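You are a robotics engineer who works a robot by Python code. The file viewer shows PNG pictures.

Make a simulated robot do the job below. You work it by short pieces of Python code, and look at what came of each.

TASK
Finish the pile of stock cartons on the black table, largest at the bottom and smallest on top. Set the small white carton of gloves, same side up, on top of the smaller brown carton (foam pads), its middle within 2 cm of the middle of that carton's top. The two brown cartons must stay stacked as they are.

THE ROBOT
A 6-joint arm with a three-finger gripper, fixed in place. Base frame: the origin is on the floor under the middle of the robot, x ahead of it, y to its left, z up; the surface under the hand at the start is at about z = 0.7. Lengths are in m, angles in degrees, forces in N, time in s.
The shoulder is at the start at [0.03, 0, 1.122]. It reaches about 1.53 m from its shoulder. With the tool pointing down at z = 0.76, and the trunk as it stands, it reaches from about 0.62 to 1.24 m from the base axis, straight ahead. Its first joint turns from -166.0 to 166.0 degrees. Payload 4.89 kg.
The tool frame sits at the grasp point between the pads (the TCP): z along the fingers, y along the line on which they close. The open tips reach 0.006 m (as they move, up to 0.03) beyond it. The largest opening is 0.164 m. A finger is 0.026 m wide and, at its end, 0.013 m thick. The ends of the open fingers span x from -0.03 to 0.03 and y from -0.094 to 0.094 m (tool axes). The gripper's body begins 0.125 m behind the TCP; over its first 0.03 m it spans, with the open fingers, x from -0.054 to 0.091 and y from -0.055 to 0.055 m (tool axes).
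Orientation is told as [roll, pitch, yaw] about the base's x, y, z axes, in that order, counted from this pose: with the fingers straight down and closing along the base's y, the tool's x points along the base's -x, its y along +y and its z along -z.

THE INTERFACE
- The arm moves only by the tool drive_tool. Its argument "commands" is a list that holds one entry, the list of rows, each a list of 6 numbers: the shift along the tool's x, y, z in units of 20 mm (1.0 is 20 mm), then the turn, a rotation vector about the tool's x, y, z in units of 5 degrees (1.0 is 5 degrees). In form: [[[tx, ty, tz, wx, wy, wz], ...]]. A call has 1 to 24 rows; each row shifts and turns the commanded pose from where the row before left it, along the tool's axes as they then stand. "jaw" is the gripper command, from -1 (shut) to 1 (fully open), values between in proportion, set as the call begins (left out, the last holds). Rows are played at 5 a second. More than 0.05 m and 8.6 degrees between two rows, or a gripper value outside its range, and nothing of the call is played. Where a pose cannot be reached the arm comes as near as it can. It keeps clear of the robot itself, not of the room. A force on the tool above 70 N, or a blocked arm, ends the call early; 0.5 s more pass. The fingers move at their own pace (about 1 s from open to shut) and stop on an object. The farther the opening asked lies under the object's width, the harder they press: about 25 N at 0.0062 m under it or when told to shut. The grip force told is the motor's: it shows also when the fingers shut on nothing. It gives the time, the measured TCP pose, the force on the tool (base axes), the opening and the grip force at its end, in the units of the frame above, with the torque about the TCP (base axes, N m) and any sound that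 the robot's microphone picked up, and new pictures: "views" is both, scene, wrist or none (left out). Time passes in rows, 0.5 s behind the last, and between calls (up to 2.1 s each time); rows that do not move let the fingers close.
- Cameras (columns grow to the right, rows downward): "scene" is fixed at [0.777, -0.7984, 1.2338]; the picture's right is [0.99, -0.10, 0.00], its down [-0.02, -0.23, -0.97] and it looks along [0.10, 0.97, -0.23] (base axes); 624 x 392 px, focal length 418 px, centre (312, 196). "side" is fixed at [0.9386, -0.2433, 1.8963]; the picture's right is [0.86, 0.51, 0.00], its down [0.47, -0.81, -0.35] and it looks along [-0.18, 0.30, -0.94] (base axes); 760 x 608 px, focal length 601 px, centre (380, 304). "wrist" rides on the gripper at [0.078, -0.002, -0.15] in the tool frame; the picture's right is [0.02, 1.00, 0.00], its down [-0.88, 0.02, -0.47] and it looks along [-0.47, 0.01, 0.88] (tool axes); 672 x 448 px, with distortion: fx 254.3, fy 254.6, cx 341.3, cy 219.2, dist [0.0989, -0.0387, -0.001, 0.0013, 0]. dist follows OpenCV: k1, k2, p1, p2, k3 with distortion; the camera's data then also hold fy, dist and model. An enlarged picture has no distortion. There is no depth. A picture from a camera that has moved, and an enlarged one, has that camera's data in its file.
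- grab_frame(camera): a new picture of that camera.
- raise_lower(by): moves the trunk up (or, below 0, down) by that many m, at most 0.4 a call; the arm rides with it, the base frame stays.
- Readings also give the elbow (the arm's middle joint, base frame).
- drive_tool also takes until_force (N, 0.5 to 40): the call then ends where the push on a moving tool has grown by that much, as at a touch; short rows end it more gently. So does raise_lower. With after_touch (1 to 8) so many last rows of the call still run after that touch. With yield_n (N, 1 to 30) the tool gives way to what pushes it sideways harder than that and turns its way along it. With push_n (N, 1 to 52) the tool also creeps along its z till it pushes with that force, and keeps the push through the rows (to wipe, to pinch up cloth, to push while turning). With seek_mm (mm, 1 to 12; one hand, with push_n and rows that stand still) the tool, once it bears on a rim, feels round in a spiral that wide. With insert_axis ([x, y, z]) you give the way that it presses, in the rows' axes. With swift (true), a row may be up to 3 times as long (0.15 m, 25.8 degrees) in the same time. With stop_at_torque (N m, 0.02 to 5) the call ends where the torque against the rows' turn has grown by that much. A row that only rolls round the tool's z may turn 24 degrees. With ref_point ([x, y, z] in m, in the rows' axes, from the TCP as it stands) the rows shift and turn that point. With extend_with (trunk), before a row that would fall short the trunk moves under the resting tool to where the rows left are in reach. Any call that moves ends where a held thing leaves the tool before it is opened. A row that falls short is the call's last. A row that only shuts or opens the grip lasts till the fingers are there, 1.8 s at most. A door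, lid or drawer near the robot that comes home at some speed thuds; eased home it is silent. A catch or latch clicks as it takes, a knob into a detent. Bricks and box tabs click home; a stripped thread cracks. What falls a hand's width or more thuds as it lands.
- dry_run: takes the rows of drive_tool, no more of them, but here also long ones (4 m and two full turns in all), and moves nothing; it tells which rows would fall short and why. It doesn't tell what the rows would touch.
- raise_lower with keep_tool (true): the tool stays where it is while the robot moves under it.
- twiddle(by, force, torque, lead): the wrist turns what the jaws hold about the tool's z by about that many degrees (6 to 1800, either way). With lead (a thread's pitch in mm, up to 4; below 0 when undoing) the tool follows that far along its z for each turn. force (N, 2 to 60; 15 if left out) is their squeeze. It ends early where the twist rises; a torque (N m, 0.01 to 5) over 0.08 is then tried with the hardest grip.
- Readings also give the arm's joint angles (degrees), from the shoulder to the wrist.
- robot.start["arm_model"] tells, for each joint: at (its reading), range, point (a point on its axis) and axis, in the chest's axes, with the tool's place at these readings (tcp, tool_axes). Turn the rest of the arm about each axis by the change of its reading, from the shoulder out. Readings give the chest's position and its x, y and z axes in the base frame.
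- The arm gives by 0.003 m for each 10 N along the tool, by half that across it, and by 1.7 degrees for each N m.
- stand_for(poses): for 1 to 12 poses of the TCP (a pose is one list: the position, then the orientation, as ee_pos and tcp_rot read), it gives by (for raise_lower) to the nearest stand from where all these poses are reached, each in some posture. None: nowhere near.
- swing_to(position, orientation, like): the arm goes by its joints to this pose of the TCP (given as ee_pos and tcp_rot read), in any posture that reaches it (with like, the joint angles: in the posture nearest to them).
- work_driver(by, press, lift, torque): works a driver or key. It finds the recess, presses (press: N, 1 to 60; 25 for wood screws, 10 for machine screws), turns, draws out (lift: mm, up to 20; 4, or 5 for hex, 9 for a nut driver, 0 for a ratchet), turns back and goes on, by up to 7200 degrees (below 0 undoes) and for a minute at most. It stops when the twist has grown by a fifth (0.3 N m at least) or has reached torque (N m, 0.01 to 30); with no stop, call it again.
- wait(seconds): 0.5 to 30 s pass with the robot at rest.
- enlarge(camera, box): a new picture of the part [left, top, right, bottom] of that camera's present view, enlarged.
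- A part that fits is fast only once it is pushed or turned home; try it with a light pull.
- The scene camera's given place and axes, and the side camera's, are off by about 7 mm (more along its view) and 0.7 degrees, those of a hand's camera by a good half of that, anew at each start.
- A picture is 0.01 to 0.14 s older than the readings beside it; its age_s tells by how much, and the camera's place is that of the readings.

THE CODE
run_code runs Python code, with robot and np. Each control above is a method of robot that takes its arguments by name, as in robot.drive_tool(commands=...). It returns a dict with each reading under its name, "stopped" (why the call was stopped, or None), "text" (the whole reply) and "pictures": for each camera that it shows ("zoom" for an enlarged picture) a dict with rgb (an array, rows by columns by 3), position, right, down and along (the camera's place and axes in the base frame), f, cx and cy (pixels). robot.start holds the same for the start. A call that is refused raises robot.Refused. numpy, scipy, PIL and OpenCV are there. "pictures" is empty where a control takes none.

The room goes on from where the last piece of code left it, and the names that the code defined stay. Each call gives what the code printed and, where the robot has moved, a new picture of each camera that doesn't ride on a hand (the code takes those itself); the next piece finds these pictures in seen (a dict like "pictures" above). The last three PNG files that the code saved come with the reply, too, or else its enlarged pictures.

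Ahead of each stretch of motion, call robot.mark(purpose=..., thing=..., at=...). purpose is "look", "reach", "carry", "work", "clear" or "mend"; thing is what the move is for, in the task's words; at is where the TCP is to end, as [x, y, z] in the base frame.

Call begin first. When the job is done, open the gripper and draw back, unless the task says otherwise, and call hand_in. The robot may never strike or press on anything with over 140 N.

Request:
begin()

```text
The code runs in /workdir/runs/start0.
time: 0.0
ee_pos: [0.5713, -0.0133, 1.2678]
tcp_rot: [0.0, 0.0, 0.0]
wrist_force: [-0.2, -0.7, -0.3]
moment: [-0.05, 0.0, 0.0]
gripper_width: 0.1637
gripper_force: 0.0
joint angles: [1.4, -8.4, 0.0, 105.2, 0.0, 90.0, -1.4]
elbow: [-0.0539, 0.0024, 1.7093]
trunk travel left (down, up): [-0.169, 0.221]
chest position: [0.0003, -0.0005, 1.1219]
chest axes: [[1.0, -0.0002, 0.0], [0.0002, 1.0, 0.0], [0.0, 0.0, 1.0]]
at 0 s; pictures: scene, side
```

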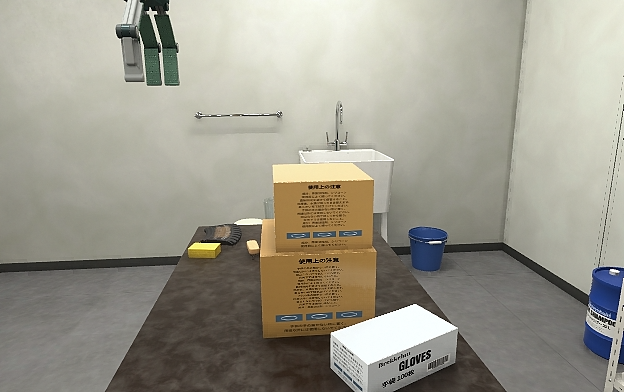

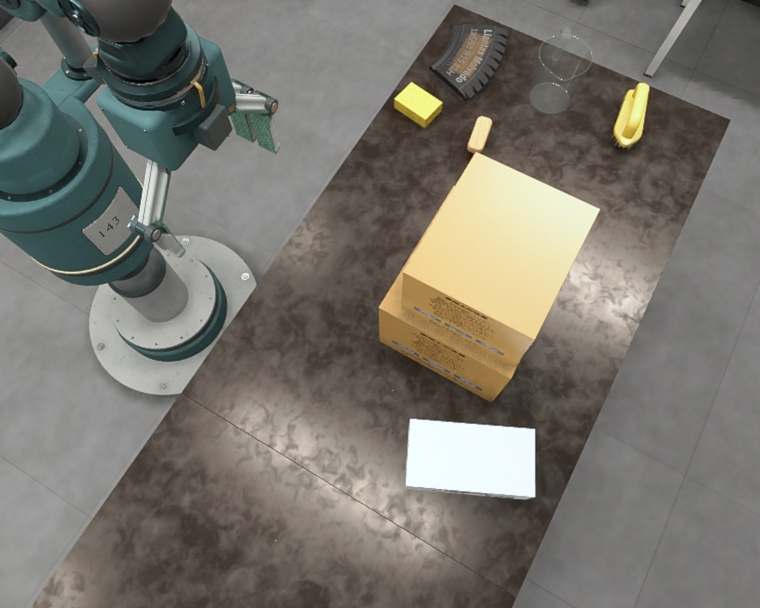

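```python
from PIL import Image
import json
print(robot.start.keys())
print(robot.start['arm_model'])
for k,v in robot.start['pictures'].items():
    print(k,{a:b for a,b in v.items() if a!='rgb'})
Z={}
def zoom(name,cam,box):
    r=robot.enlarge(camera=cam,box=box)
    p=r['pictures']['zoom']
    Z[name]=p
    Image.fromarray(p['rgb']).save(name+'.png')
    print(name,p['rgb'].shape,{a:b for a,b in p.items() if a!='rgb'})
zoom('sc_w','scene',[315,285,475,392])
zoom('si_w','side',[390,395,550,523])
w=robot.grab_frame(camera='wrist')
p=w['pictures']['wrist'];Z['w0']=p
print({a:b for a,b in p.items() if a!='rgb'})
Image.fromarray(p['rgb']).save('w0.png')
```

```text
dict_keys(['stopped', 'text', 'time', 'ee_pos', 'tcp_rot', 'wrist_force', 'moment', 'gripper_width', 'gripper_force', 'joint angles', 'elbow', 'trunk travel left (down, up)', 'chest position', 'chest axes', 'pictures', 'arm_model'])
{'at': [1.4, -8.43, 0.0, 105.15, 0.0, 90.0, -1.39], 'range': [[-164.0, 164.0], [-52.0, 84.0], [0.0, 0.0], [28.0, 167.0], [-164.0, 164.0], [-115.0, 115.0], [-172.0, 172.0]], 'point': [[0.03, 0.0, -0.178], [0.03, 0.0, 0.0], [0.004, 0.0006, 0.1759], [-0.0568, 0.0021, 0.5864], [0.4712, -0.0108, 0.4434], [0.5711, -0.0133, 0.4434], [0.5711, -0.0133, 0.3784]], 'axis': [[0.0, 0.0, -1.0], [0.0, 0.0, 0.0], [0.0, 0.0, 0.0], [0.0, 0.0, 0.0], [0.9997, -0.0245, 0.0], [0.0245, 0.9997, 0.0], [0.0, 0.0, -1.0]], 'slides': [False, False, False, False, False, False, False], 'tcp': [0.5711, -0.0133, 0.1463], 'tool_axes': [[-1.0, 0.0002, 0.0], [0.0002, 1.0, 0.0], [0.0, 0.0, -1.0]]}
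scene {'position': array([ 0.777 , -0.7984,  1.2338]), 'right': array([ 0.9945, -0.1045,  0.    ]), 'down': array([-0.024 , -0.2286, -0.9732]), 'along': array([ 0.1017,  0.9679, -0.2299]), 'f': 417.8, 'cx': 312.0, 'cy': 196.0, 'age_s': 0.085}
wrist {'position': array([ 0.4921, -0.016 ,  1.4184]), 'right': array([-2.210e-02,  9.998e-01, -7.000e-04]), 'down': array([0.8807, 0.0197, 0.4734]), 'along': array([ 0.4733,  0.0098, -0.8809]), 'f': 254.3, 'cx': 341.3, 'cy': 219.2, 'fy': 254.6, 'dist': array([ 0.0989, -0.0387, -0.001 ,  0.0013,  0.    ]), 'model': 'radial', 'age_s': 0.041}
side {'position': array([ 0.9386, -0.2433,  1.8963]), 'right': array([0.8622, 0.5065, 0.    ]), 'down': array([ 0.4743, -0.8073, -0.3511]), 'along': array([-0.1778,  0.3027, -0.9364]), 'f': 601.0, 'cx': 380.0, 'cy': 304.0, 'age_s': 0.094}
sc_w (392, 624, 3) {'position': array([ 0.777 , -0.7984,  1.2338]), 'right': array([ 0.9945, -0.1045,  0.    ]), 'down': array([-0.024 , -0.2286, -0.9732]), 'along': array([ 0.1017,  0.9679, -0.2299]), 'f': 1530.5, 'cx': 7.9, 'cy': -326.1, 'age_s': 0.085}
si_w (608, 760, 3) {'position': array([ 0.9386, -0.2433,  1.8963]), 'right': array([0.8622, 0.5065, 0.    ]), 'down': array([ 0.4743, -0.8073, -0.3511]), 'along': array([-0.1778,  0.3027, -0.9364]), 'f': 2854.5, 'cx': -47.5, 'cy': -432.2, 'age_s': 0.094}
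{'position': array([ 0.4921, -0.016 ,  1.4184]), 'right': array([-2.210e-02,  9.998e-01, -7.000e-04]), 'down': array([0.8807, 0.0197, 0.4734]), 'along': array([ 0.4733,  0.0098, -0.8809]), 'f': 254.3, 'cx': 341.3, 'cy': 219.2, 'fy': 254.6, 'dist': array([ 0.0989, -0.0387, -0.001 ,  0.0013,  0.    ]), 'model': 'radial', 'age_s': 0.041}
at 0 s; pictures: sc_w.png, si_w.png, w0.png
```

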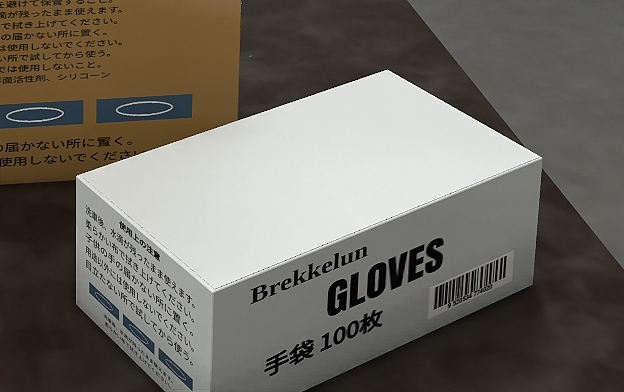

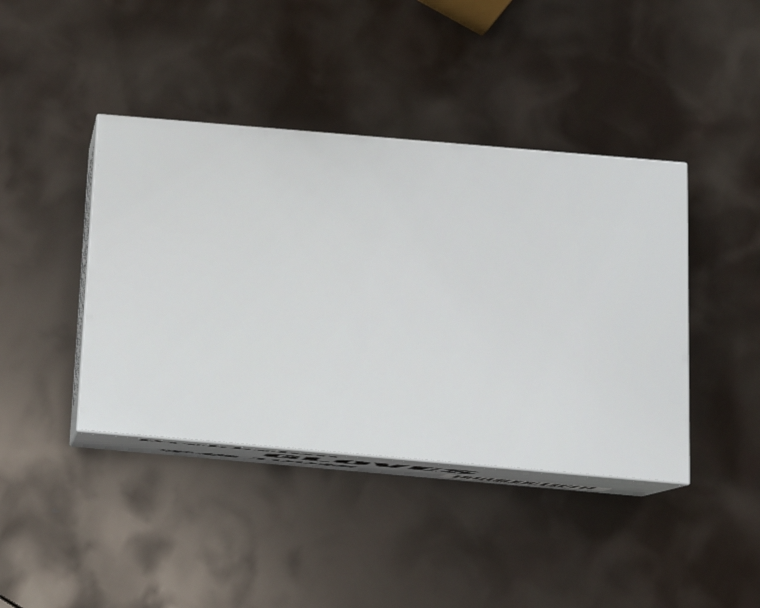

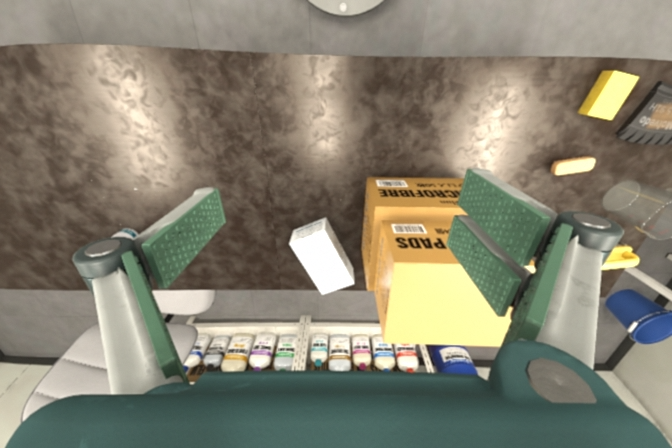

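```python
zoom('sc_b','scene',[245,150,405,265])
zoom('si_b','side',[360,140,620,348])
zoom('sc_b2','scene',[245,235,405,350])
```

```text
sc_b (392, 624, 3) {'position': array([ 0.777 , -0.7984,  1.2338]), 'right': array([ 0.9945, -0.1045,  0.    ]), 'down': array([-0.024 , -0.2286, -0.9732]), 'along': array([ 0.1017,  0.9679, -0.2299]), 'f': 1424.1, 'cx': 267.7, 'cy': 156.8, 'age_s': 0.085}
si_b (608, 760, 3) {'position': array([ 0.9386, -0.2433,  1.8963]), 'right': array([0.8622, 0.5065, 0.    ]), 'down': array([ 0.4743, -0.8073, -0.3511]), 'along': array([-0.1778,  0.3027, -0.9364]), 'f': 1756.6, 'cx': 58.5, 'cy': 479.4, 'age_s': 0.094}
sc_b2 (392, 624, 3) {'position': array([ 0.777 , -0.7984,  1.2338]), 'right': array([ 0.9945, -0.1045,  0.    ]), 'down': array([-0.024 , -0.2286, -0.9732]), 'along': array([ 0.1017,  0.9679, -0.2299]), 'f': 1424.1, 'cx': 267.7, 'cy': -132.9, 'age_s': 0.085}
at 0 s; pictures: sc_b.png, si_b.png, sc_b2.png
```

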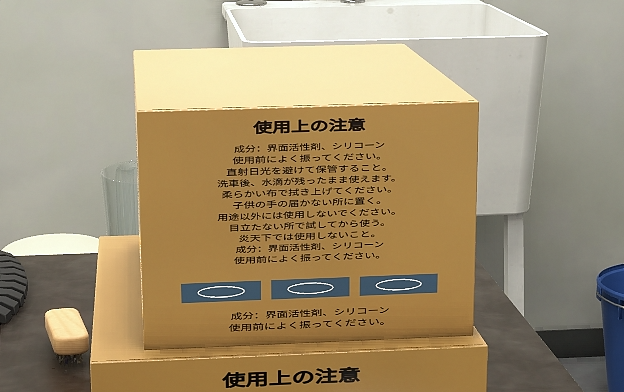

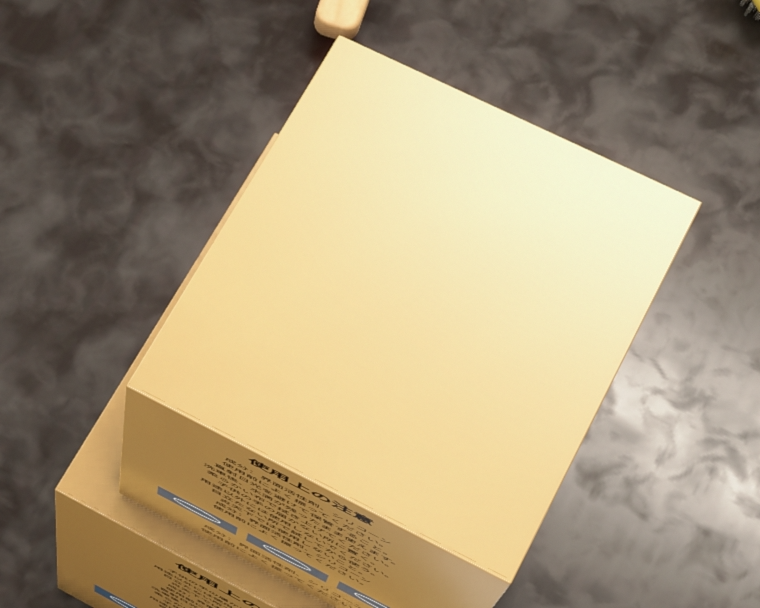

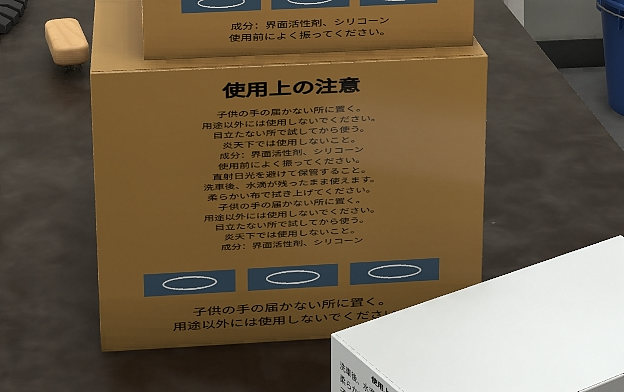

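```python
zoom('w_w','wrist',[262,210,397,300])
zoom('w_b','wrist',[310,170,580,350])
zoom('si_b2','side',[370,260,560,412])
```

```text
w_w (448, 672, 3) {'position': array([ 0.4921, -0.016 ,  1.4184]), 'right': array([-2.210e-02,  9.998e-01, -7.000e-04]), 'down': array([0.8807, 0.0197, 0.4734]), 'along': array([ 0.4733,  0.0098, -0.8809]), 'f': 1275.0, 'cx': 394.4, 'cy': 46.4, 'age_s': 0.041}
w_b (448, 672, 3) {'position': array([ 0.4921, -0.016 ,  1.4184]), 'right': array([-2.210e-02,  9.998e-01, -7.000e-04]), 'down': array([0.8807, 0.0197, 0.4734]), 'along': array([ 0.4733,  0.0098, -0.8809]), 'f': 644.7, 'cx': 89.4, 'cy': 123.8, 'age_s': 0.041}
si_b2 (608, 760, 3) {'position': array([ 0.9386, -0.2433,  1.8963]), 'right': array([0.8622, 0.5065, 0.    ]), 'down': array([ 0.4743, -0.8073, -0.3511]), 'along': array([-0.1778,  0.3027, -0.9364]), 'f': 2403.8, 'cx': 40.0, 'cy': 176.0, 'age_s': 0.094}
at 0 s; pictures: w_w.png, w_b.png, si_b2.png
```

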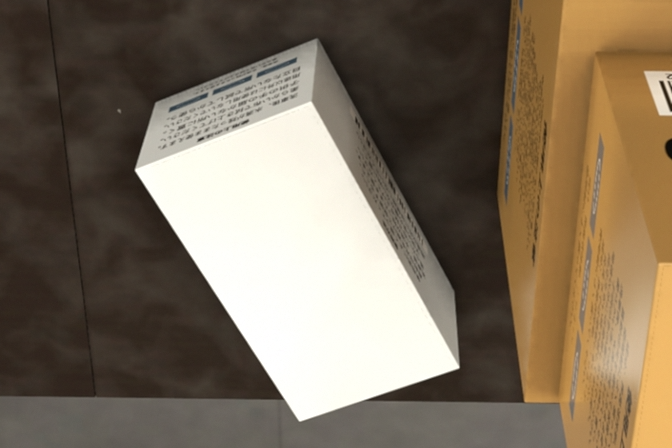

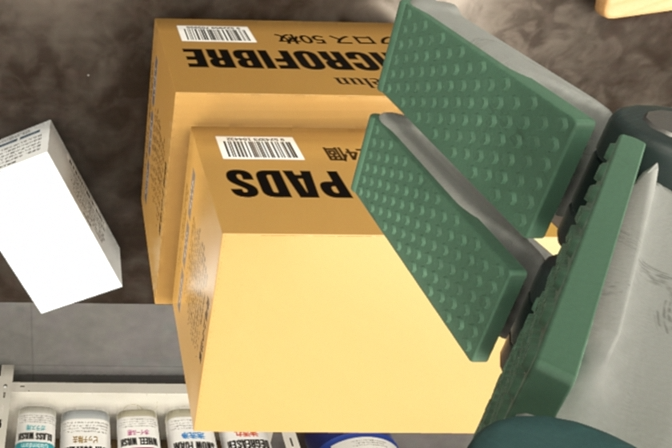

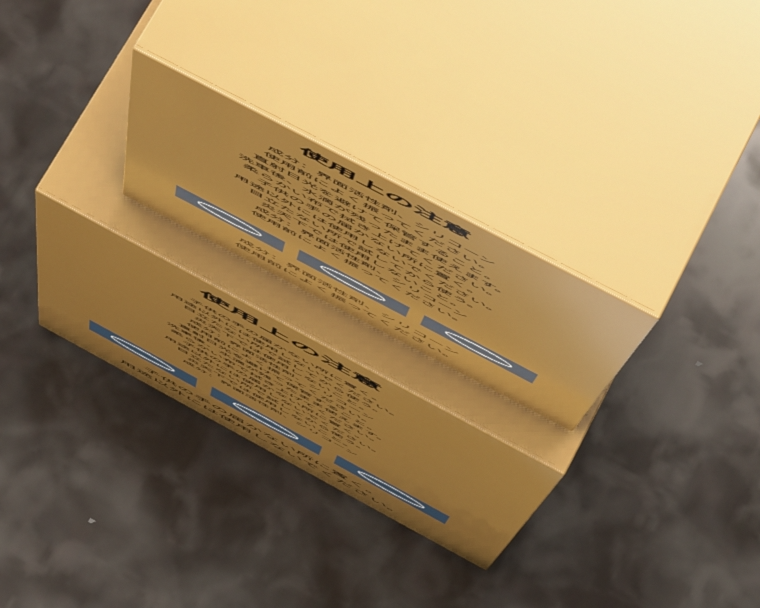

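```python
from scipy.optimize import least_squares
from scipy.spatial.transform import Rotation as Ro
obs=[]
def add(b,s,**k):
    for n,uv in k.items(): obs.append((b,s,n,uv))
add(0,(-1,1,1),sc_w=(76,176),si_w=(97,114),w_w=(311,101))
add(0,(1,1,1),sc_w=(388,69),si_w=(687,162),w_w=(459,368))
add(0,(1,-1,1),sc_w=(542,157),si_w=(690,484),w_w=(300,421))
add(0,(-1,-1,1),sc_w=(213,292),si_w=(77,431),w_w=(135,169))
add(0,(-1,1,0),sc_w=(76,305),w_w=(318,38))
add(0,(-1,-1,0),si_w=(70,445),w_w=(156,102))
add(0,(1,-1,0),sc_w=(533,285),si_w=(645,496))
add(0,(1,1,0),w_w=(455,291))
add(2,(-1,-1,1),sc_b=(136,111),si_b=(127,385),w_b=(222,234),si_b2=(134,47),w_w=(659,263))
add(2,(1,-1,1),sc_b=(479,101),si_b=(510,582),w_b=(195,431),si_b2=(658,318))
add(2,(1,1,1),sc_b=(404,44),si_b=(701,203))
add(2,(-1,1,1),sc_b=(134,50),si_b=(339,36))
add(2,(-1,-1,0),sc_b=(144,349),si_b2=(124,194),w_b=(191,128),w_w=(596,53))
add(2,(1,-1,0),sc_b=(473,335),si_b2=(574,429))
add(1,(-1,-1,1),sc_b2=(91,72),si_b2=(36,189),w_b=(174,92))
add(1,(1,-1,1),sc_b2=(488,55),si_b2=(564,474))
add(1,(-1,-1,0),sc_b2=(102,351),si_b2=(40,324),w_b=(155,18))
add(1,(1,-1,0),si_b2=(486,570))
add(1,(-1,1,1),sc_b=(99,237),si_b=(275,133))
def camid(n): return {'sc':0,'si':1,'w_':2}[n[:2]]
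def proj(p,X,d=np.zeros(6)):
    R=np.array([p['right'],p['down'],p['along']]).T
    c=p['position']+R@d[:3]
    R=R@Ro.from_rotvec(d[3:]).as_matrix()
    q=R.T@(X-c)
    return np.array([p['f']*q[0]/q[2]+p['cx'],p['f']*q[1]/q[2]+p['cy']])
def corner(x,b,s):
    cx,cy,yaw,L,W,top=x[1+6*b:7+6*b]
    bot=x[0] if b<2 else x[12]
    c,sn=np.cos(yaw),np.sin(yaw)
    u,v=s[0]*L/2,s[1]*W/2
    return np.array([cx+c*u-sn*v,cy+sn*u+c*v,top if s[2] else bot])
def res(x):
    r=[]
    for b,s,n,uv in obs:
        i=camid(n)
        r+=list((proj(Z[n],corner(x,b,s),x[19+6*i:25+6*i])-uv)/1.2)
    for i in range(3):
        k=1 if i<2 else .55
        d=x[19+6*i:25+6*i]
        r+=list(d[:3]/(k*np.array([.005,.005,.008])))+list(d[3:]/(k*np.radians(.5)))
    r.append((x[0]-.7)/.02)
    return np.array(r)
x0=np.r_[.7, 1.02,-.08,.55,.22,.12,.78, .9,.25,0,.27,.35,.92, .9,.25,0,.22,.27,1.06,np.zeros(18)]
sol=least_squares(res,x0,x_scale=0.01);X=sol.x
np.set_printoptions(precision=4,suppress=True,linewidth=150)
sd=np.sqrt(np.diag(np.linalg.inv(sol.jac.T@sol.jac)))
print(X[0],sd[0]);print(X[1:19].reshape(3,6));print(sd[1:19].reshape(3,6));print(X[19:].reshape(3,6));print(np.round(sol.fun,1))
```

```text
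0.6973293407746733 0.005500360555326201
[[ 1.01   -0.0594  0.4406  0.2287  0.119   0.7765]
 [ 0.8727  0.2127 -0.0007  0.258   0.2869  0.8968]
 [ 0.8868  0.2115  0.0056  0.218   0.2468  1.0553]]
[[0.0036 0.0029 0.0036 0.0016 0.0009 0.005 ]
 [0.0034 0.0036 0.0038 0.0018 0.0022 0.0044]
 [0.0034 0.0035 0.0036 0.0015 0.0019 0.0036]]
[[-0.      0.0023  0.0068  0.002  -0.0109  0.0071]
 [-0.0001  0.0053  0.0016  0.0049 -0.0072  0.0102]
 [ 0.0007  0.0001 -0.0047 -0.0074  0.0028  0.0016]]
[-0.1 -0.1  0.1  0.   0.1  0.1 -0.6  0.2  0.5  0.4  0.5  0.1  0.6  0.3  0.   0.  -0.1  0.4 -0.   0.3 -0.5  0.   0.1  0.3 -0.2 -0.4 -0.2 -0.3  0.4
  0.3  0.1  0.  -0.1 -0.5 -0.8 -0.8 -0.5  0.4  1.3 -0.1 -0.   0.3  0.6 -0.3 -0.3  0.3 -0.7  0.4 -0.4  0.1  0.5  0.5 -0.8 -0.   0.6 -0.6  0.  -0.2
  0.2 -0.1 -0.3  0.4 -0.1  0.1  0.7  0.2  0.3 -1.   0.4 -1.2  0.2 -0.9 -0.2 -0.4 -0.9  0.3 -0.5  0.1 -0.4  0.4  1.   0.5 -0.4 -0.1 -0.2  0.1 -0.2
  1.2  0.2 -0.1  0.   0.4  0.6 -0.2  0.3 -0.9  0.   0.3 -0.   0.5  0.8  0.2 -1.2  0.8 -0.   1.1  0.2  0.6 -0.8  1.2  0.2  0.  -1.1 -1.5  0.6  0.3
 -0.1]
at 0 s; pictures: none, as the robot has not moved
```

```python
zoom('sc_g','scene',[80,0,230,95])
zoom('si_g','side',[80,60,320,270])
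zoom('w_g','wrist',[40,60,640,448])
```

```text
sc_g (392, 624, 3) {'position': array([ 0.777 , -0.7984,  1.2338]), 'right': array([ 0.9945, -0.1045,  0.    ]), 'down': array([-0.024 , -0.2286, -0.9732]), 'along': array([ 0.1017,  0.9679, -0.2299]), 'f': 1723.9, 'cx': 959.8, 'cy': 808.8, 'age_s': 0.085}
si_g (608, 760, 3) {'position': array([ 0.9386, -0.2433,  1.8963]), 'right': array([0.8622, 0.5065, 0.    ]), 'down': array([ 0.4743, -0.8073, -0.3511]), 'along': array([-0.1778,  0.3027, -0.9364]), 'f': 1739.9, 'cx': 901.1, 'cy': 706.4, 'age_s': 0.094}
w_g (448, 672, 3) {'position': array([ 0.4921, -0.016 ,  1.4184]), 'right': array([-0.0221,  0.9998, -0.0007]), 'down': array([0.8807, 0.0197, 0.4734]), 'along': array([ 0.4733,  0.0098, -0.8809]), 'f': 295.8, 'cx': 339.8, 'cy': 184.5, 'age_s': 0.041}
at 0 s; pictures: sc_g.png, si_g.png, w_g.png
```

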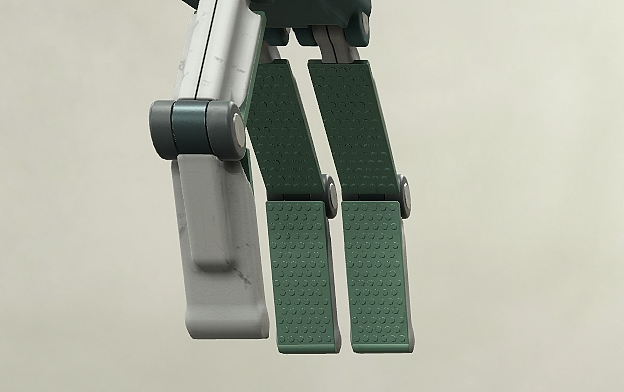

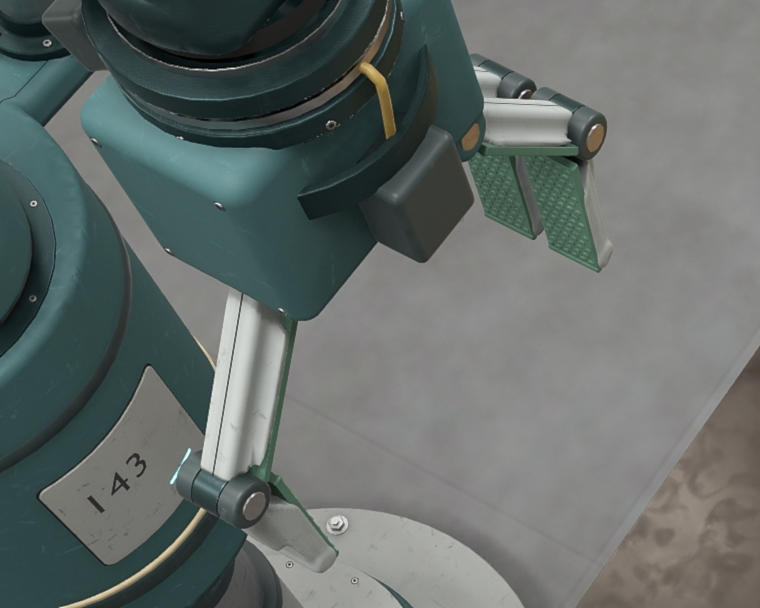

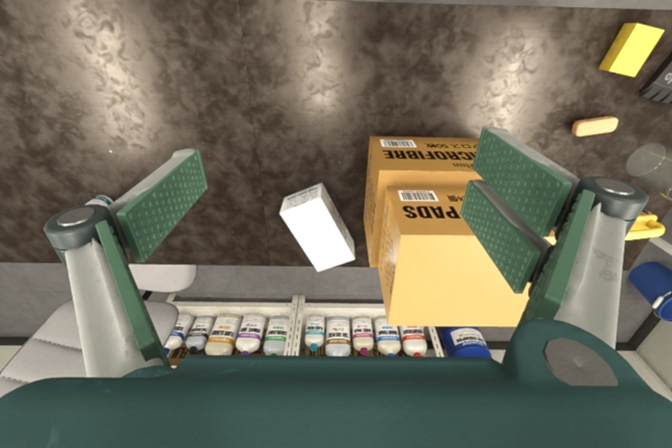

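```python
def ray(n,uv):
    p=Z[n];d=X[19+6*camid(n):25+6*camid(n)]
    R=np.array([p['right'],p['down'],p['along']]).T
    c=p['position']+R@d[:3];R=R@Ro.from_rotvec(d[3:]).as_matrix()
    v=R@np.array([(uv[0]-p['cx'])/p['f'],(uv[1]-p['cy'])/p['f'],1]);return c,v/np.linalg.norm(v)
def tri(**k):
    A=np.zeros((3,3));b=np.zeros(3)
    for n,uv in k.items():
        c,v=ray(n,uv);M=np.eye(3)-np.outer(v,v);A+=M;b+=M@c
    return np.linalg.solve(A,b)
t0=np.array(robot.start['ee_pos'])
print('knuckle -y',tri(sc_g=(239,130),si_g=(254,505))-t0)
print('knuckle +y',tri(sc_g=(406,195),si_g=(596,138))-t0)
print('tip +y',tri(sc_g=(410,351),si_g=(599,271))-t0)
print('tip +y 2',tri(sc_g=(337,351),si_g=(534,239))-t0)
print('tip -y',tri(sc_g=(268,337),si_g=(338,553))-t0)
print(robot.stand_for(poses=[[1.01,-.059,.74,0,0,25],[1.0,-.07,1.15,0,0,40],[.887,.2115,1.1,0,0,90],[.887,.2115,1.25,0,0,90]])['text'])
```

```text
knuckle -y [ 0.0128 -0.1002  0.0607]
knuckle +y [0.0302 0.098  0.0607]
tip +y [ 0.0288  0.0817 -0.0104]
tip +y 2 [-0.0047  0.0813 -0.0101]
tip -y [ 0.0113 -0.0838 -0.0103]
by: 0.0
at 0 s; pictures: scene, side
```

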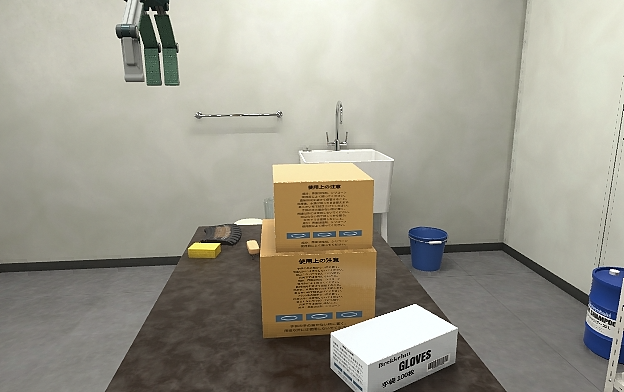

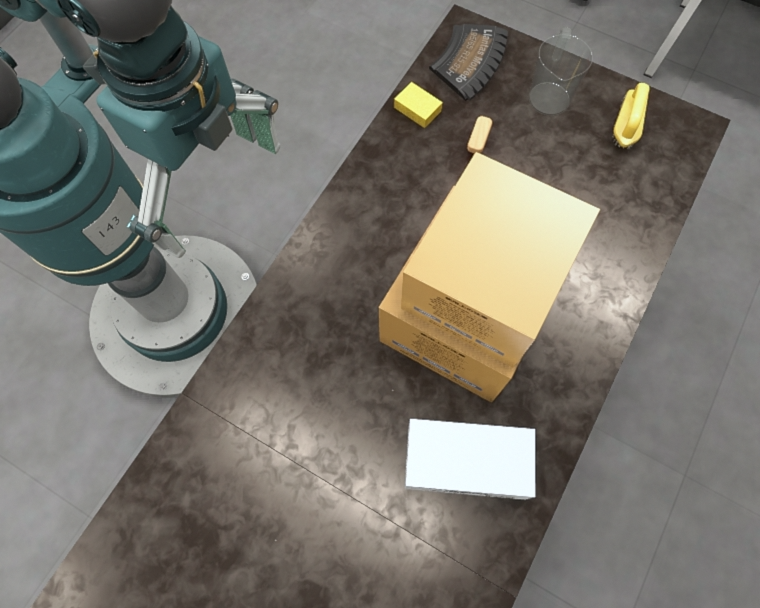

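```python
R0=np.diag([-1.,1,-1])
def Rof(rpy): return Ro.from_euler('xyz',rpy,degrees=True).as_matrix()@R0
def rows_for(cur,poses):
    p=np.array(cur['ee_pos']);R=Rof(cur['tcp_rot']);out=[]
    for q,rpy in poses:
        R2=Rof(rpy)
        out.append([float(a) for a in np.r_[R.T@(np.array(q)-p)/.02,Ro.from_matrix(R.T@R2).as_rotvec(degrees=True)/5]])
        p=np.array(q);R=R2
    return out
def bez(P,n):
    from math import comb
    P=np.array(P,float);k=len(P)-1;t=np.linspace(0,1,600)[:,None]
    C=sum(comb(k,i)*t**i*(1-t)**(k-i)*P[i] for i in range(k+1))
    s=np.r_[0,np.cumsum(np.linalg.norm(np.diff(C,axis=0),axis=1))];s/=s[-1]
    u=np.arange(1,n+1)/n;e=u*u*(3-2*u)
    return np.array([np.interp(e,s,C[:,j]) for j in range(3)]).T,e
cur=robot.start
yawW=np.degrees(X[3]);cW=X[1:3].copy()
pts,e=bez([cur['ee_pos'],[.82,-.075,1.26],[cW[0],cW[1]-.005,1.15],[cW[0],cW[1],.84]],22)
poses=[(p,[0,0,yawW*min(1,a/.85)]) for p,a in zip(pts,e)]
rows=rows_for(cur,poses)
print(pts[::2],np.linalg.norm(np.array(rows)[:,:3],axis=1).max()*.02)
d=robot.dry_run(commands=[rows]);print(d['text'])
```

```text
[[ 0.5754 -0.0143  1.2677]
 [ 0.6058 -0.0215  1.266 ]
 [ 0.6609 -0.0331  1.26  ]
 [ 0.7338 -0.0456  1.2445]
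 [ 0.8153 -0.0559  1.2129]
 [ 0.8927 -0.0619  1.1594]
 [ 0.952  -0.0634  1.0862]
 [ 0.9874 -0.0625  1.0056]
 [ 1.0037 -0.0611  0.9319]
 [ 1.0091 -0.06    0.8755]
 [ 1.01   -0.0595  0.8442]] 0.047628247394838286
every row is in reach
at 0 s; pictures: scene, side
```

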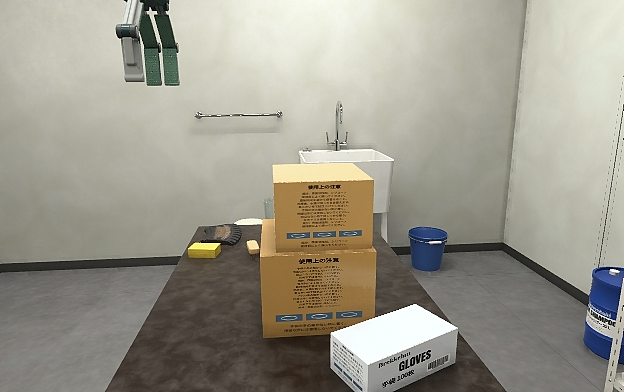

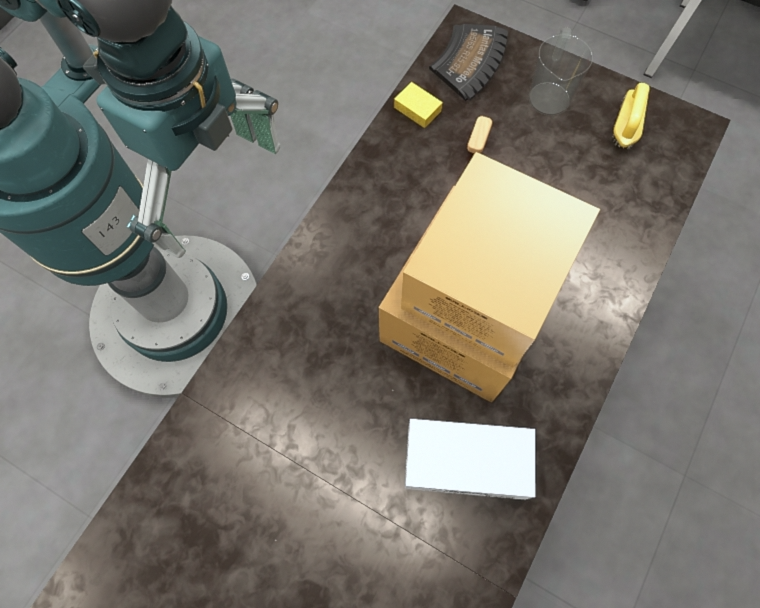

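```python
robot.mark(purpose='reach',thing='small white carton of gloves',at=[float(cW[0]),float(cW[1]),.742])
cur=robot.drive_tool(commands=[rows],jaw=0.81,views='wrist')
print(cur['text'])
Image.fromarray(cur['pictures']['wrist']['rgb']).save('w1.png')
zoom('w_1','wrist',[120,40,560,400])
```

```text
time: 4.8
ee_pos: [1.0119, -0.061, 0.8407]
tcp_rot: [-0.2, 0.2, 25.4]
wrist_force: [0.3, 0.0, 0.0]
moment: [0.04, 0.04, 0.0]
gripper_width: 0.149
gripper_force: 0.0
joint angles: [3.5, 51.7, 0.0, 130.0, -0.2, 90.0, -28.9]
elbow: [0.4948, -0.0273, 1.4888]
joints allow a turn about the tool's z of: [200.0, -140.0]
trunk travel left (down, up): [-0.169, 0.221]
chest position: [0.0004, -0.0005, 1.1219]
chest axes: [[1.0, 0.0, -0.0001], [0.0, 1.0, 0.0], [0.0001, 0.0, 1.0]]
w_1 (448, 672, 3) {'position': array([ 0.9423, -0.0946,  0.9911]), 'right': array([-0.4482,  0.8939, -0.002 ]), 'down': array([0.7879, 0.3961, 0.4716]), 'along': array([ 0.4223,  0.2097, -0.8818]), 'f': 328.7, 'cx': 338.1, 'cy': 222.5, 'age_s': 0.023}
at 5 s; pictures: scene, side, w1.png, w_1.png
```

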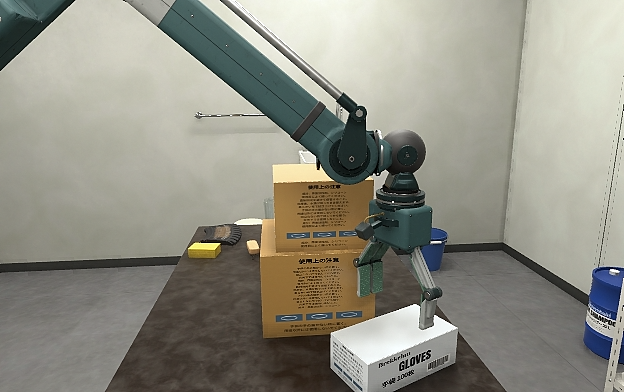

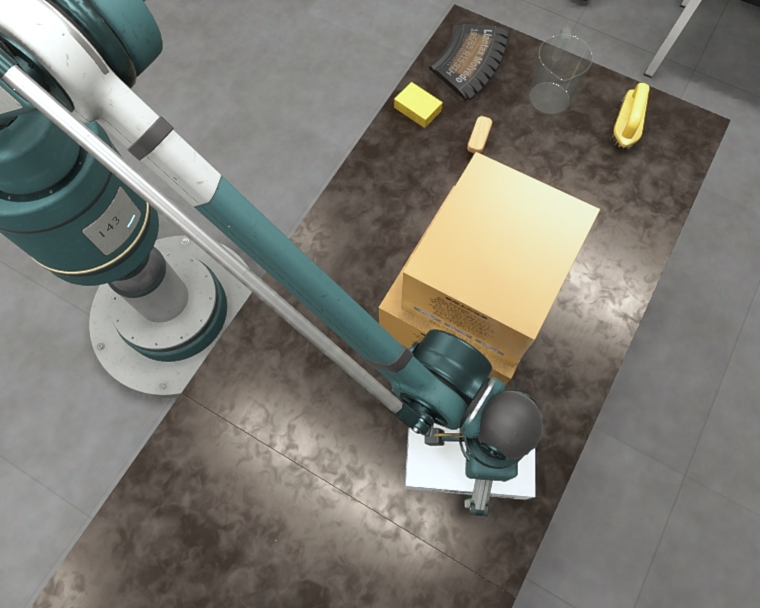

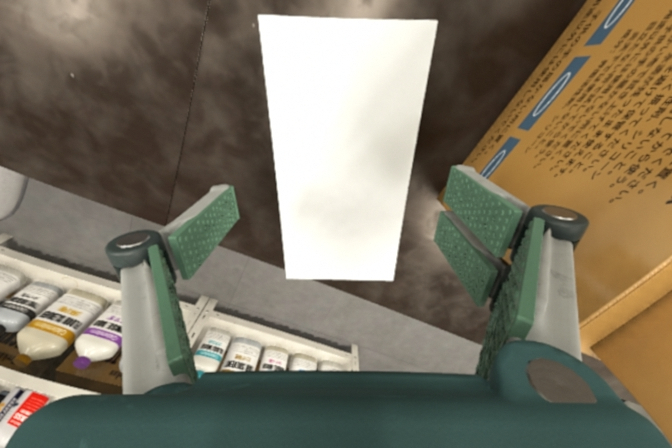

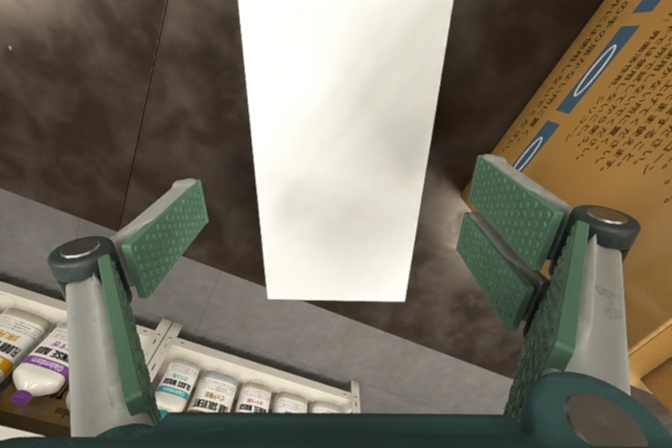

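```python
import cv2
pw=cur['pictures']['wrist']
K=np.array([[pw['f'],0,pw['cx']],[0,pw['fy'],pw['cy']],[0,0,1]])
def und(uv):
    q=cv2.undistortPoints(np.array([[uv]],float),K,pw['dist'])[0,0]
    return (q[0]*pw['f']+pw['cx'],q[1]*pw['f']+pw['cy'])
Z['w_r1']=pw
add(0,(-1,-1,1),w_r1=und((258,15)))
add(0,(-1,1,1),w_r1=und((437.5,20)))
add(0,(1,-1,1),w_r1=und((286,278.5)),w_1=(267.5,299))
add(0,(1,1,1),w_r1=und((393.5,280.5)),w_1=(405.5,301.5))
sol=least_squares(res,X,x_scale=0.01);X=sol.x
sd=np.sqrt(np.diag(np.linalg.inv(sol.jac.T@sol.jac)))
print(X[0],sd[0]);print(X[1:19].reshape(3,6));print(sd[1:19].reshape(3,6));print(X[19:].reshape(3,6));print(np.round(sol.fun[-32:],1))
zoom('si_m','side',[380,300,560,444])
zoom('sc_m','scene',[290,100,450,200])
```

```text
0.6962680720224981 0.0031358511676024613
[[ 1.01   -0.0554  0.4437  0.2293  0.1193  0.7756]
 [ 0.8715  0.217   0.0027  0.2586  0.2877  0.8962]
 [ 0.8855  0.2158  0.0089  0.2187  0.2476  1.0549]]
[[0.0019 0.0019 0.0025 0.0006 0.0004 0.003 ]
 [0.0017 0.0017 0.0028 0.0007 0.0012 0.003 ]
 [0.0017 0.0016 0.0025 0.0006 0.001  0.0029]]
[[ 0.0013  0.0018  0.0085  0.002  -0.0137  0.006 ]
 [ 0.0012  0.0029  0.0008  0.0055 -0.0077  0.0069]
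 [ 0.0025 -0.0016 -0.0057 -0.0085  0.0052 -0.0008]]
[ 0.3 -0.2 -0.2 -0.1 -0.1  0.6  0.1  0.5 -0.3 -0.2 -0.  -0.7 -0.5  0.3  0.4  1.1  0.2 -1.6  0.7  0.2  0.6  0.1  0.6 -0.9  0.8  0.9 -0.6 -1.3 -1.8
  1.1 -0.2 -0.2]
si_m (608, 760, 3) {'position': array([ 0.9386, -0.2433,  1.8963]), 'right': array([0.8622, 0.5065, 0.    ]), 'down': array([ 0.4743, -0.8073, -0.3511]), 'along': array([-0.1778,  0.3027, -0.9364]), 'f': 2537.4, 'cx': 0.0, 'cy': 16.9, 'age_s': 0.043}
sc_m (392, 624, 3) {'position': array([ 0.777 , -0.7984,  1.2338]), 'right': array([ 0.9945, -0.1045,  0.    ]), 'down': array([-0.024 , -0.2286, -0.9732]), 'along': array([ 0.1017,  0.9679, -0.2299]), 'f': 1629.3, 'cx': 85.8, 'cy': 375.4, 'age_s': 0.101}
at 5 s; pictures: si_m.png, sc_m.png
```

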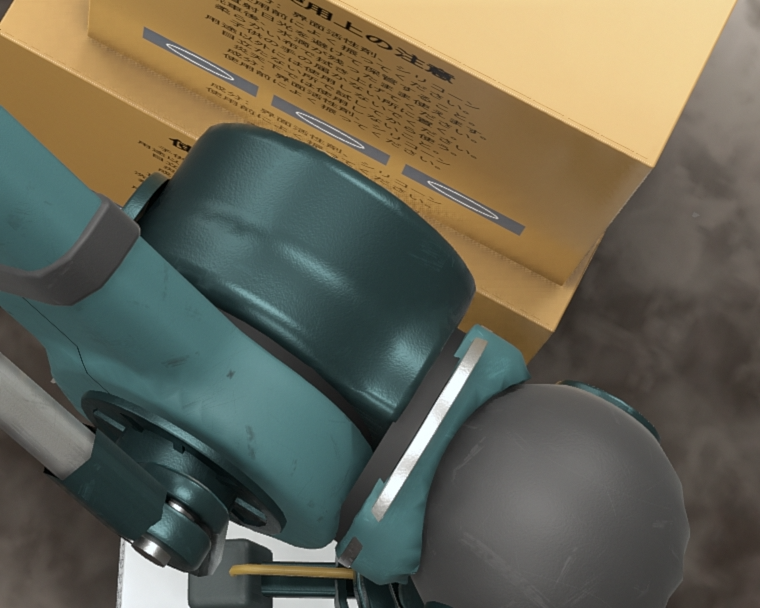

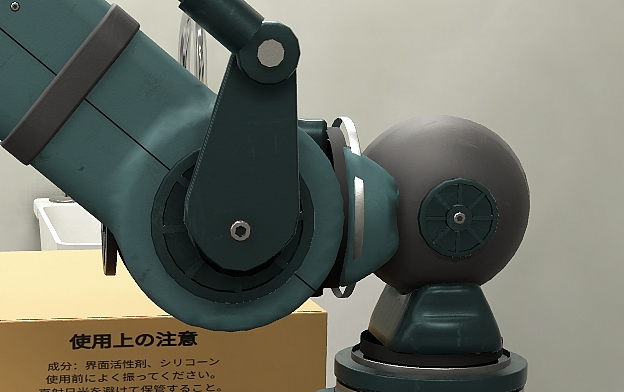

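```python
yawW=np.degrees(X[3]);cW=X[1:3].copy()
G=[float(cW[0]),float(cW[1]),.741]
robot.mark(purpose='reach',thing='small white carton of gloves',at=G)
pts,e=bez([cur['ee_pos'],[G[0],G[1],.81],G],7)
cur=robot.drive_tool(commands=[rows_for(cur,[(p,[0,0,yawW]) for p in pts])])
print(cur['text'])
if cur['stopped'] is None and np.linalg.norm(cur['wrist_force'])<4 and np.linalg.norm(np.array(cur['ee_pos'])-G)<.005:
    cur=robot.drive_tool(commands=[[[0]*6]],jaw=-1,views='wrist')
    print(cur['text'])
    Image.fromarray(cur['pictures']['wrist']['rgb']).save('w2.png')
    zoom('sc_2','scene',[300,260,500,392])
```

```text
time: 6.5
ee_pos: [1.0076, -0.0536, 0.7413]
tcp_rot: [0.1, -0.2, 25.4]
wrist_force: [-0.6, -0.2, -0.3]
moment: [-0.01, -0.03, 0.0]
gripper_width: 0.149
gripper_force: 0.1
joint angles: [3.2, 58.1, 0.0, 136.5, 0.3, 90.0, -28.6]
elbow: [0.5339, -0.0266, 1.4352]
joints allow a turn about the tool's z of: [200.0, -140.0]
trunk travel left (down, up): [-0.169, 0.221]
chest position: [0.0003, -0.0005, 1.1219]
chest axes: [[1.0, 0.0, 0.0], [0.0, 1.0, 0.0], [0.0, 0.0, 1.0]]
time: 7.9
ee_pos: [1.0086, -0.0541, 0.742]
tcp_rot: [0.1, -0.2, 25.4]
wrist_force: [-0.9, 1.5, 1.6]
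mean force: [-0.07, -0.29, 1.67]
moment: [-0.34, 0.33, -0.17]
gripper_width: 0.1183
gripper_force: 24.4
joint angles: [3.2, 58.1, 0.0, 136.5, 0.2, 90.0, -28.6]
elbow: [0.53, -0.0289, 1.4343]
joints allow a turn about the tool's z of: [200.0, -140.0]
trunk travel left (down, up): [-0.169, 0.221]
chest position: [0.0002, -0.0005, 1.122]
chest axes: [[1.0, 0.0, 0.0001], [0.0, 1.0, 0.0], [-0.0001, 0.0, 1.0]]
sc_2 (392, 624, 3) {'position': array([ 0.777 , -0.7984,  1.2338]), 'right': array([ 0.9945, -0.1045,  0.    ]), 'down': array([-0.024 , -0.2286, -0.9732]), 'along': array([ 0.1017,  0.9679, -0.2299]), 'f': 1240.7, 'cx': 50.7, 'cy': -190.1, 'age_s': 0.061}
at 8 s; pictures: scene, side, w2.png, sc_2.png
```

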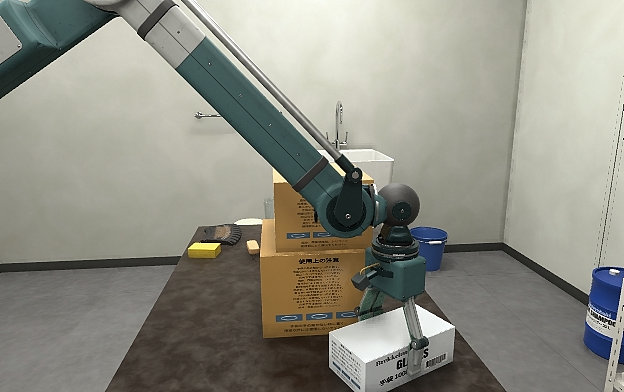

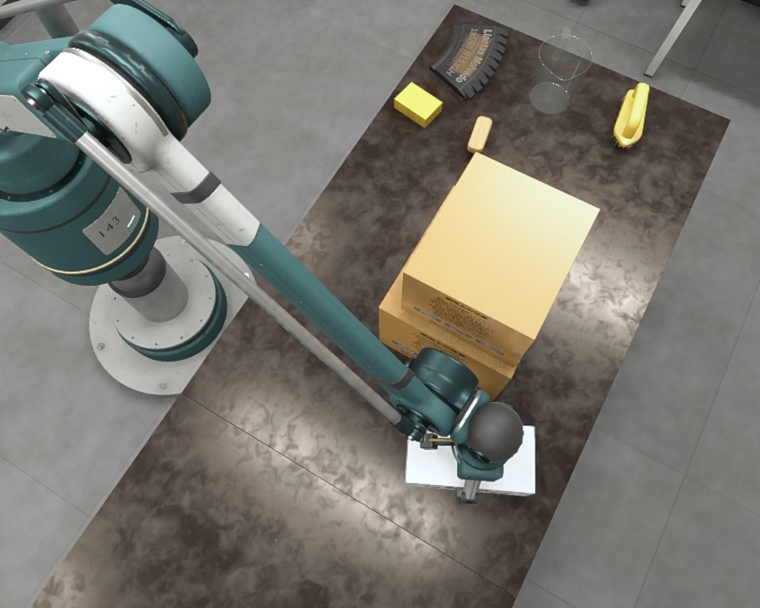

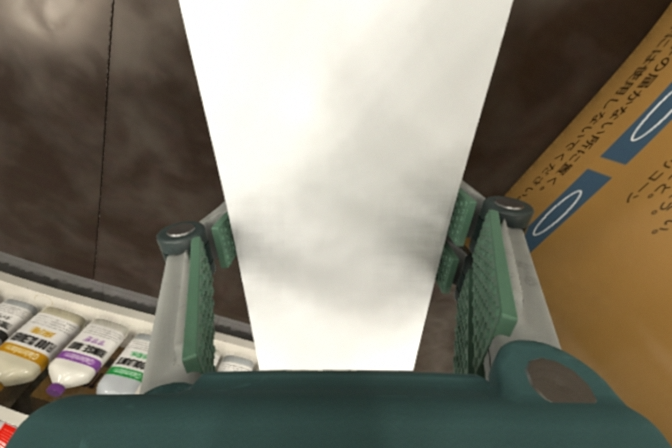

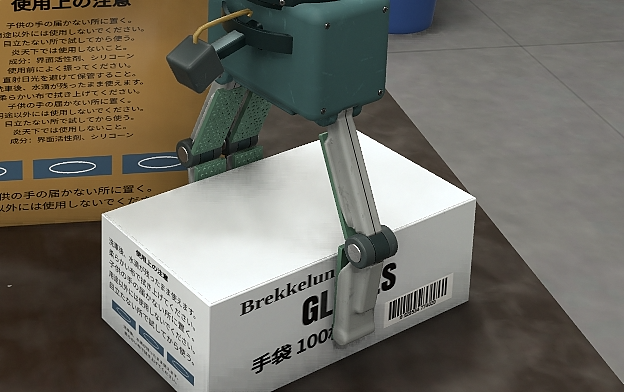

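```python
cB=X[13:15].copy();yawB=90+np.degrees(X[15]);topB=X[18]
hb=cur['ee_pos'][2]-X[0]
P0=np.array(cur['ee_pos']);PE=np.array([cB[0],cB[1],topB+hb+.02])
ctrl=[P0,P0+[0,-.01,.2],P0+[0,-.03,.42],[P0[0]-.01,P0[1]-.02,1.21],[PE[0]+.02,PE[1]-.04,1.20],PE+[0,0,.05],PE]
def yawf(a):
    t=np.clip((a-.3)/(.97-.3),0,1);return yawW+(yawB-yawW)*t*t*(3-2*t)
def clearance(p,yaw):
    c,s=np.cos(np.radians(yaw)),np.sin(np.radians(yaw))
    L=[(u,v,-hb) for u in np.linspace(-.115,.115,11) for v in np.linspace(-.06,.06,7)]+[(u,v,z) for u in(-.031,.031) for v,z in((-.09,.03),(.09,.03),(.075,-.025),(-.075,-.025))]
    L=np.array(L);Q=p+np.c_[c*L[:,0]-s*L[:,1],s*L[:,0]+c*L[:,1],L[:,2]]
    m=9
    for b in(1,2):
        cx,cy,_,l,w,top=X[1+6*b:7+6*b]
        d=np.c_[abs(Q[:,0]-cx)-l/2,abs(Q[:,1]-cy)-w/2,Q[:,2]-top].clip(0)
        m=min(m,np.linalg.norm(d,axis=1).min())
    return m
pts,e=bez(ctrl,24)
poses=[(p,[0,0,yawf(a)]) for p,a in zip(pts,e)]
for p,r in poses: print(p,round(r[2],1),round(clearance(p,r[2]),3))
rows=rows_for(cur,poses);A=np.array(rows)
print(np.linalg.norm(A[:,:3],axis=1).max()*.02,np.linalg.norm(A[:,3:],axis=1).max()*5)
print(robot.dry_run(commands=[rows])['text'])
```

```text
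[ 1.0086 -0.0543  0.7455] 25.4 0.033
[ 1.0086 -0.0548  0.7556] 25.4 0.033
[ 1.0086 -0.0557  0.7718] 25.4 0.034
[ 1.0086 -0.0569  0.7934] 25.4 0.035
[ 1.0085 -0.0583  0.8198] 25.4 0.037
[ 1.0084 -0.06    0.8504] 25.4 0.039
[ 1.0081 -0.0617  0.8846] 25.4 0.044
[ 1.0075 -0.0629  0.9218] 25.4 0.055
[ 1.0063 -0.0632  0.9615] 25.5 0.061
[ 1.0043 -0.0616  1.0029] 27.8 0.059
[ 1.0007 -0.0564  1.0451] 32.5 0.059
[ 0.9947 -0.0453  1.0865] 39.4 0.046
[ 0.9854 -0.0254  1.1236] 47.5 0.026
[0.9727 0.0037 1.1519] 56.3 0.051
[0.9581 0.0384 1.1692] 65.0 0.069
[0.9435 0.0743 1.1775] 72.9 0.077
[0.9295 0.1088 1.1795] 79.4 0.079
[0.9167 0.1404 1.1769] 84.4 0.076
[0.9055 0.1682 1.1706] 87.8 0.07
[0.8961 0.1909 1.161 ] 89.7 0.06
[0.8895 0.2068 1.1481] 90.4 0.047
[0.8863 0.2141 1.1342] 90.5 0.033
[0.8856 0.2157 1.1242] 90.5 0.024
[0.8855 0.2158 1.1207] 90.5 0.02
0.04324250214526346 8.794287838162553
every row is in reach
at 8 s; pictures: scene, side
```

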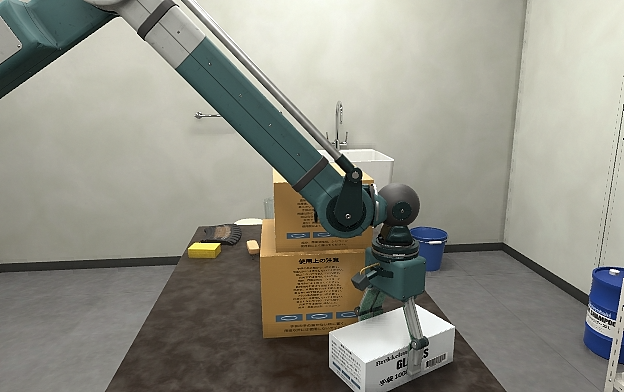

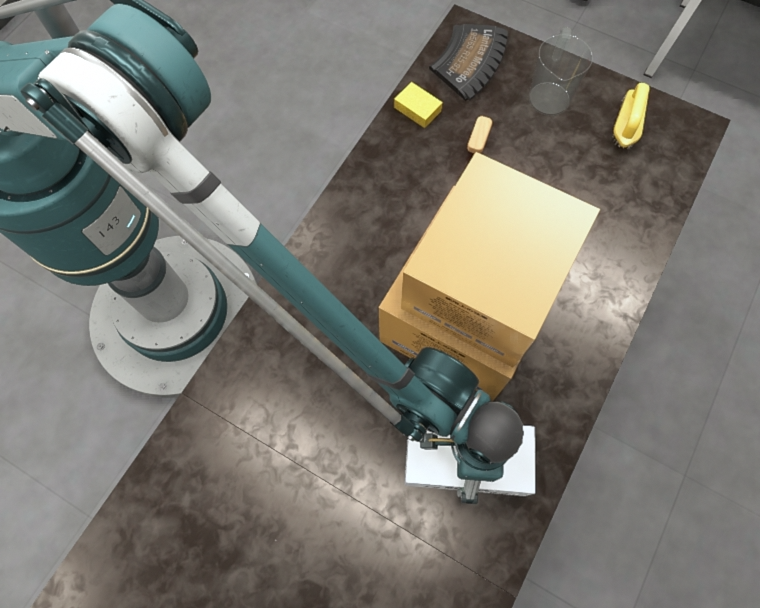

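```python
robot.mark(purpose='carry',thing='small white carton of gloves',at=[float(cB[0]),float(cB[1]),float(topB+hb)])
pts,e=bez([P0,P0+[0,0,.05],P0+[0,-.005,.11]],6)
cur=robot.drive_tool(commands=[rows_for(cur,[(p,[0,0,yawW]) for p in pts])],views='wrist')
print(cur['text'])
Image.fromarray(cur['pictures']['wrist']['rgb']).save('w3.png')
zoom('sc_3','scene',[300,230,500,362])
```

```text
time: 9.5
ee_pos: [1.0077, -0.058, 0.8512]
tcp_rot: [0.1, -0.2, 25.4]
wrist_force: [-0.1, 0.0, -4.8]
moment: [-0.01, 0.01, -0.01]
gripper_width: 0.1183
gripper_force: 24.3
joint angles: [3.5, 50.6, 0.0, 129.8, 0.2, 90.0, -28.9]
elbow: [0.4871, -0.0274, 1.4983]
joints allow a turn about the tool's z of: [200.0, -140.0]
trunk travel left (down, up): [-0.169, 0.221]
chest position: [0.0004, -0.0005, 1.1219]
chest axes: [[1.0, 0.0, -0.0001], [0.0, 1.0, 0.0], [0.0001, 0.0, 1.0]]
sc_3 (392, 624, 3) {'position': array([ 0.777 , -0.7984,  1.2338]), 'right': array([ 0.9945, -0.1045,  0.    ]), 'down': array([-0.024 , -0.2286, -0.9732]), 'along': array([ 0.1017,  0.9679, -0.2299]), 'f': 1240.7, 'cx': 50.7, 'cy': -101.0, 'age_s': 0.061}
at 10 s; pictures: scene, side, w3.png, sc_3.png
```

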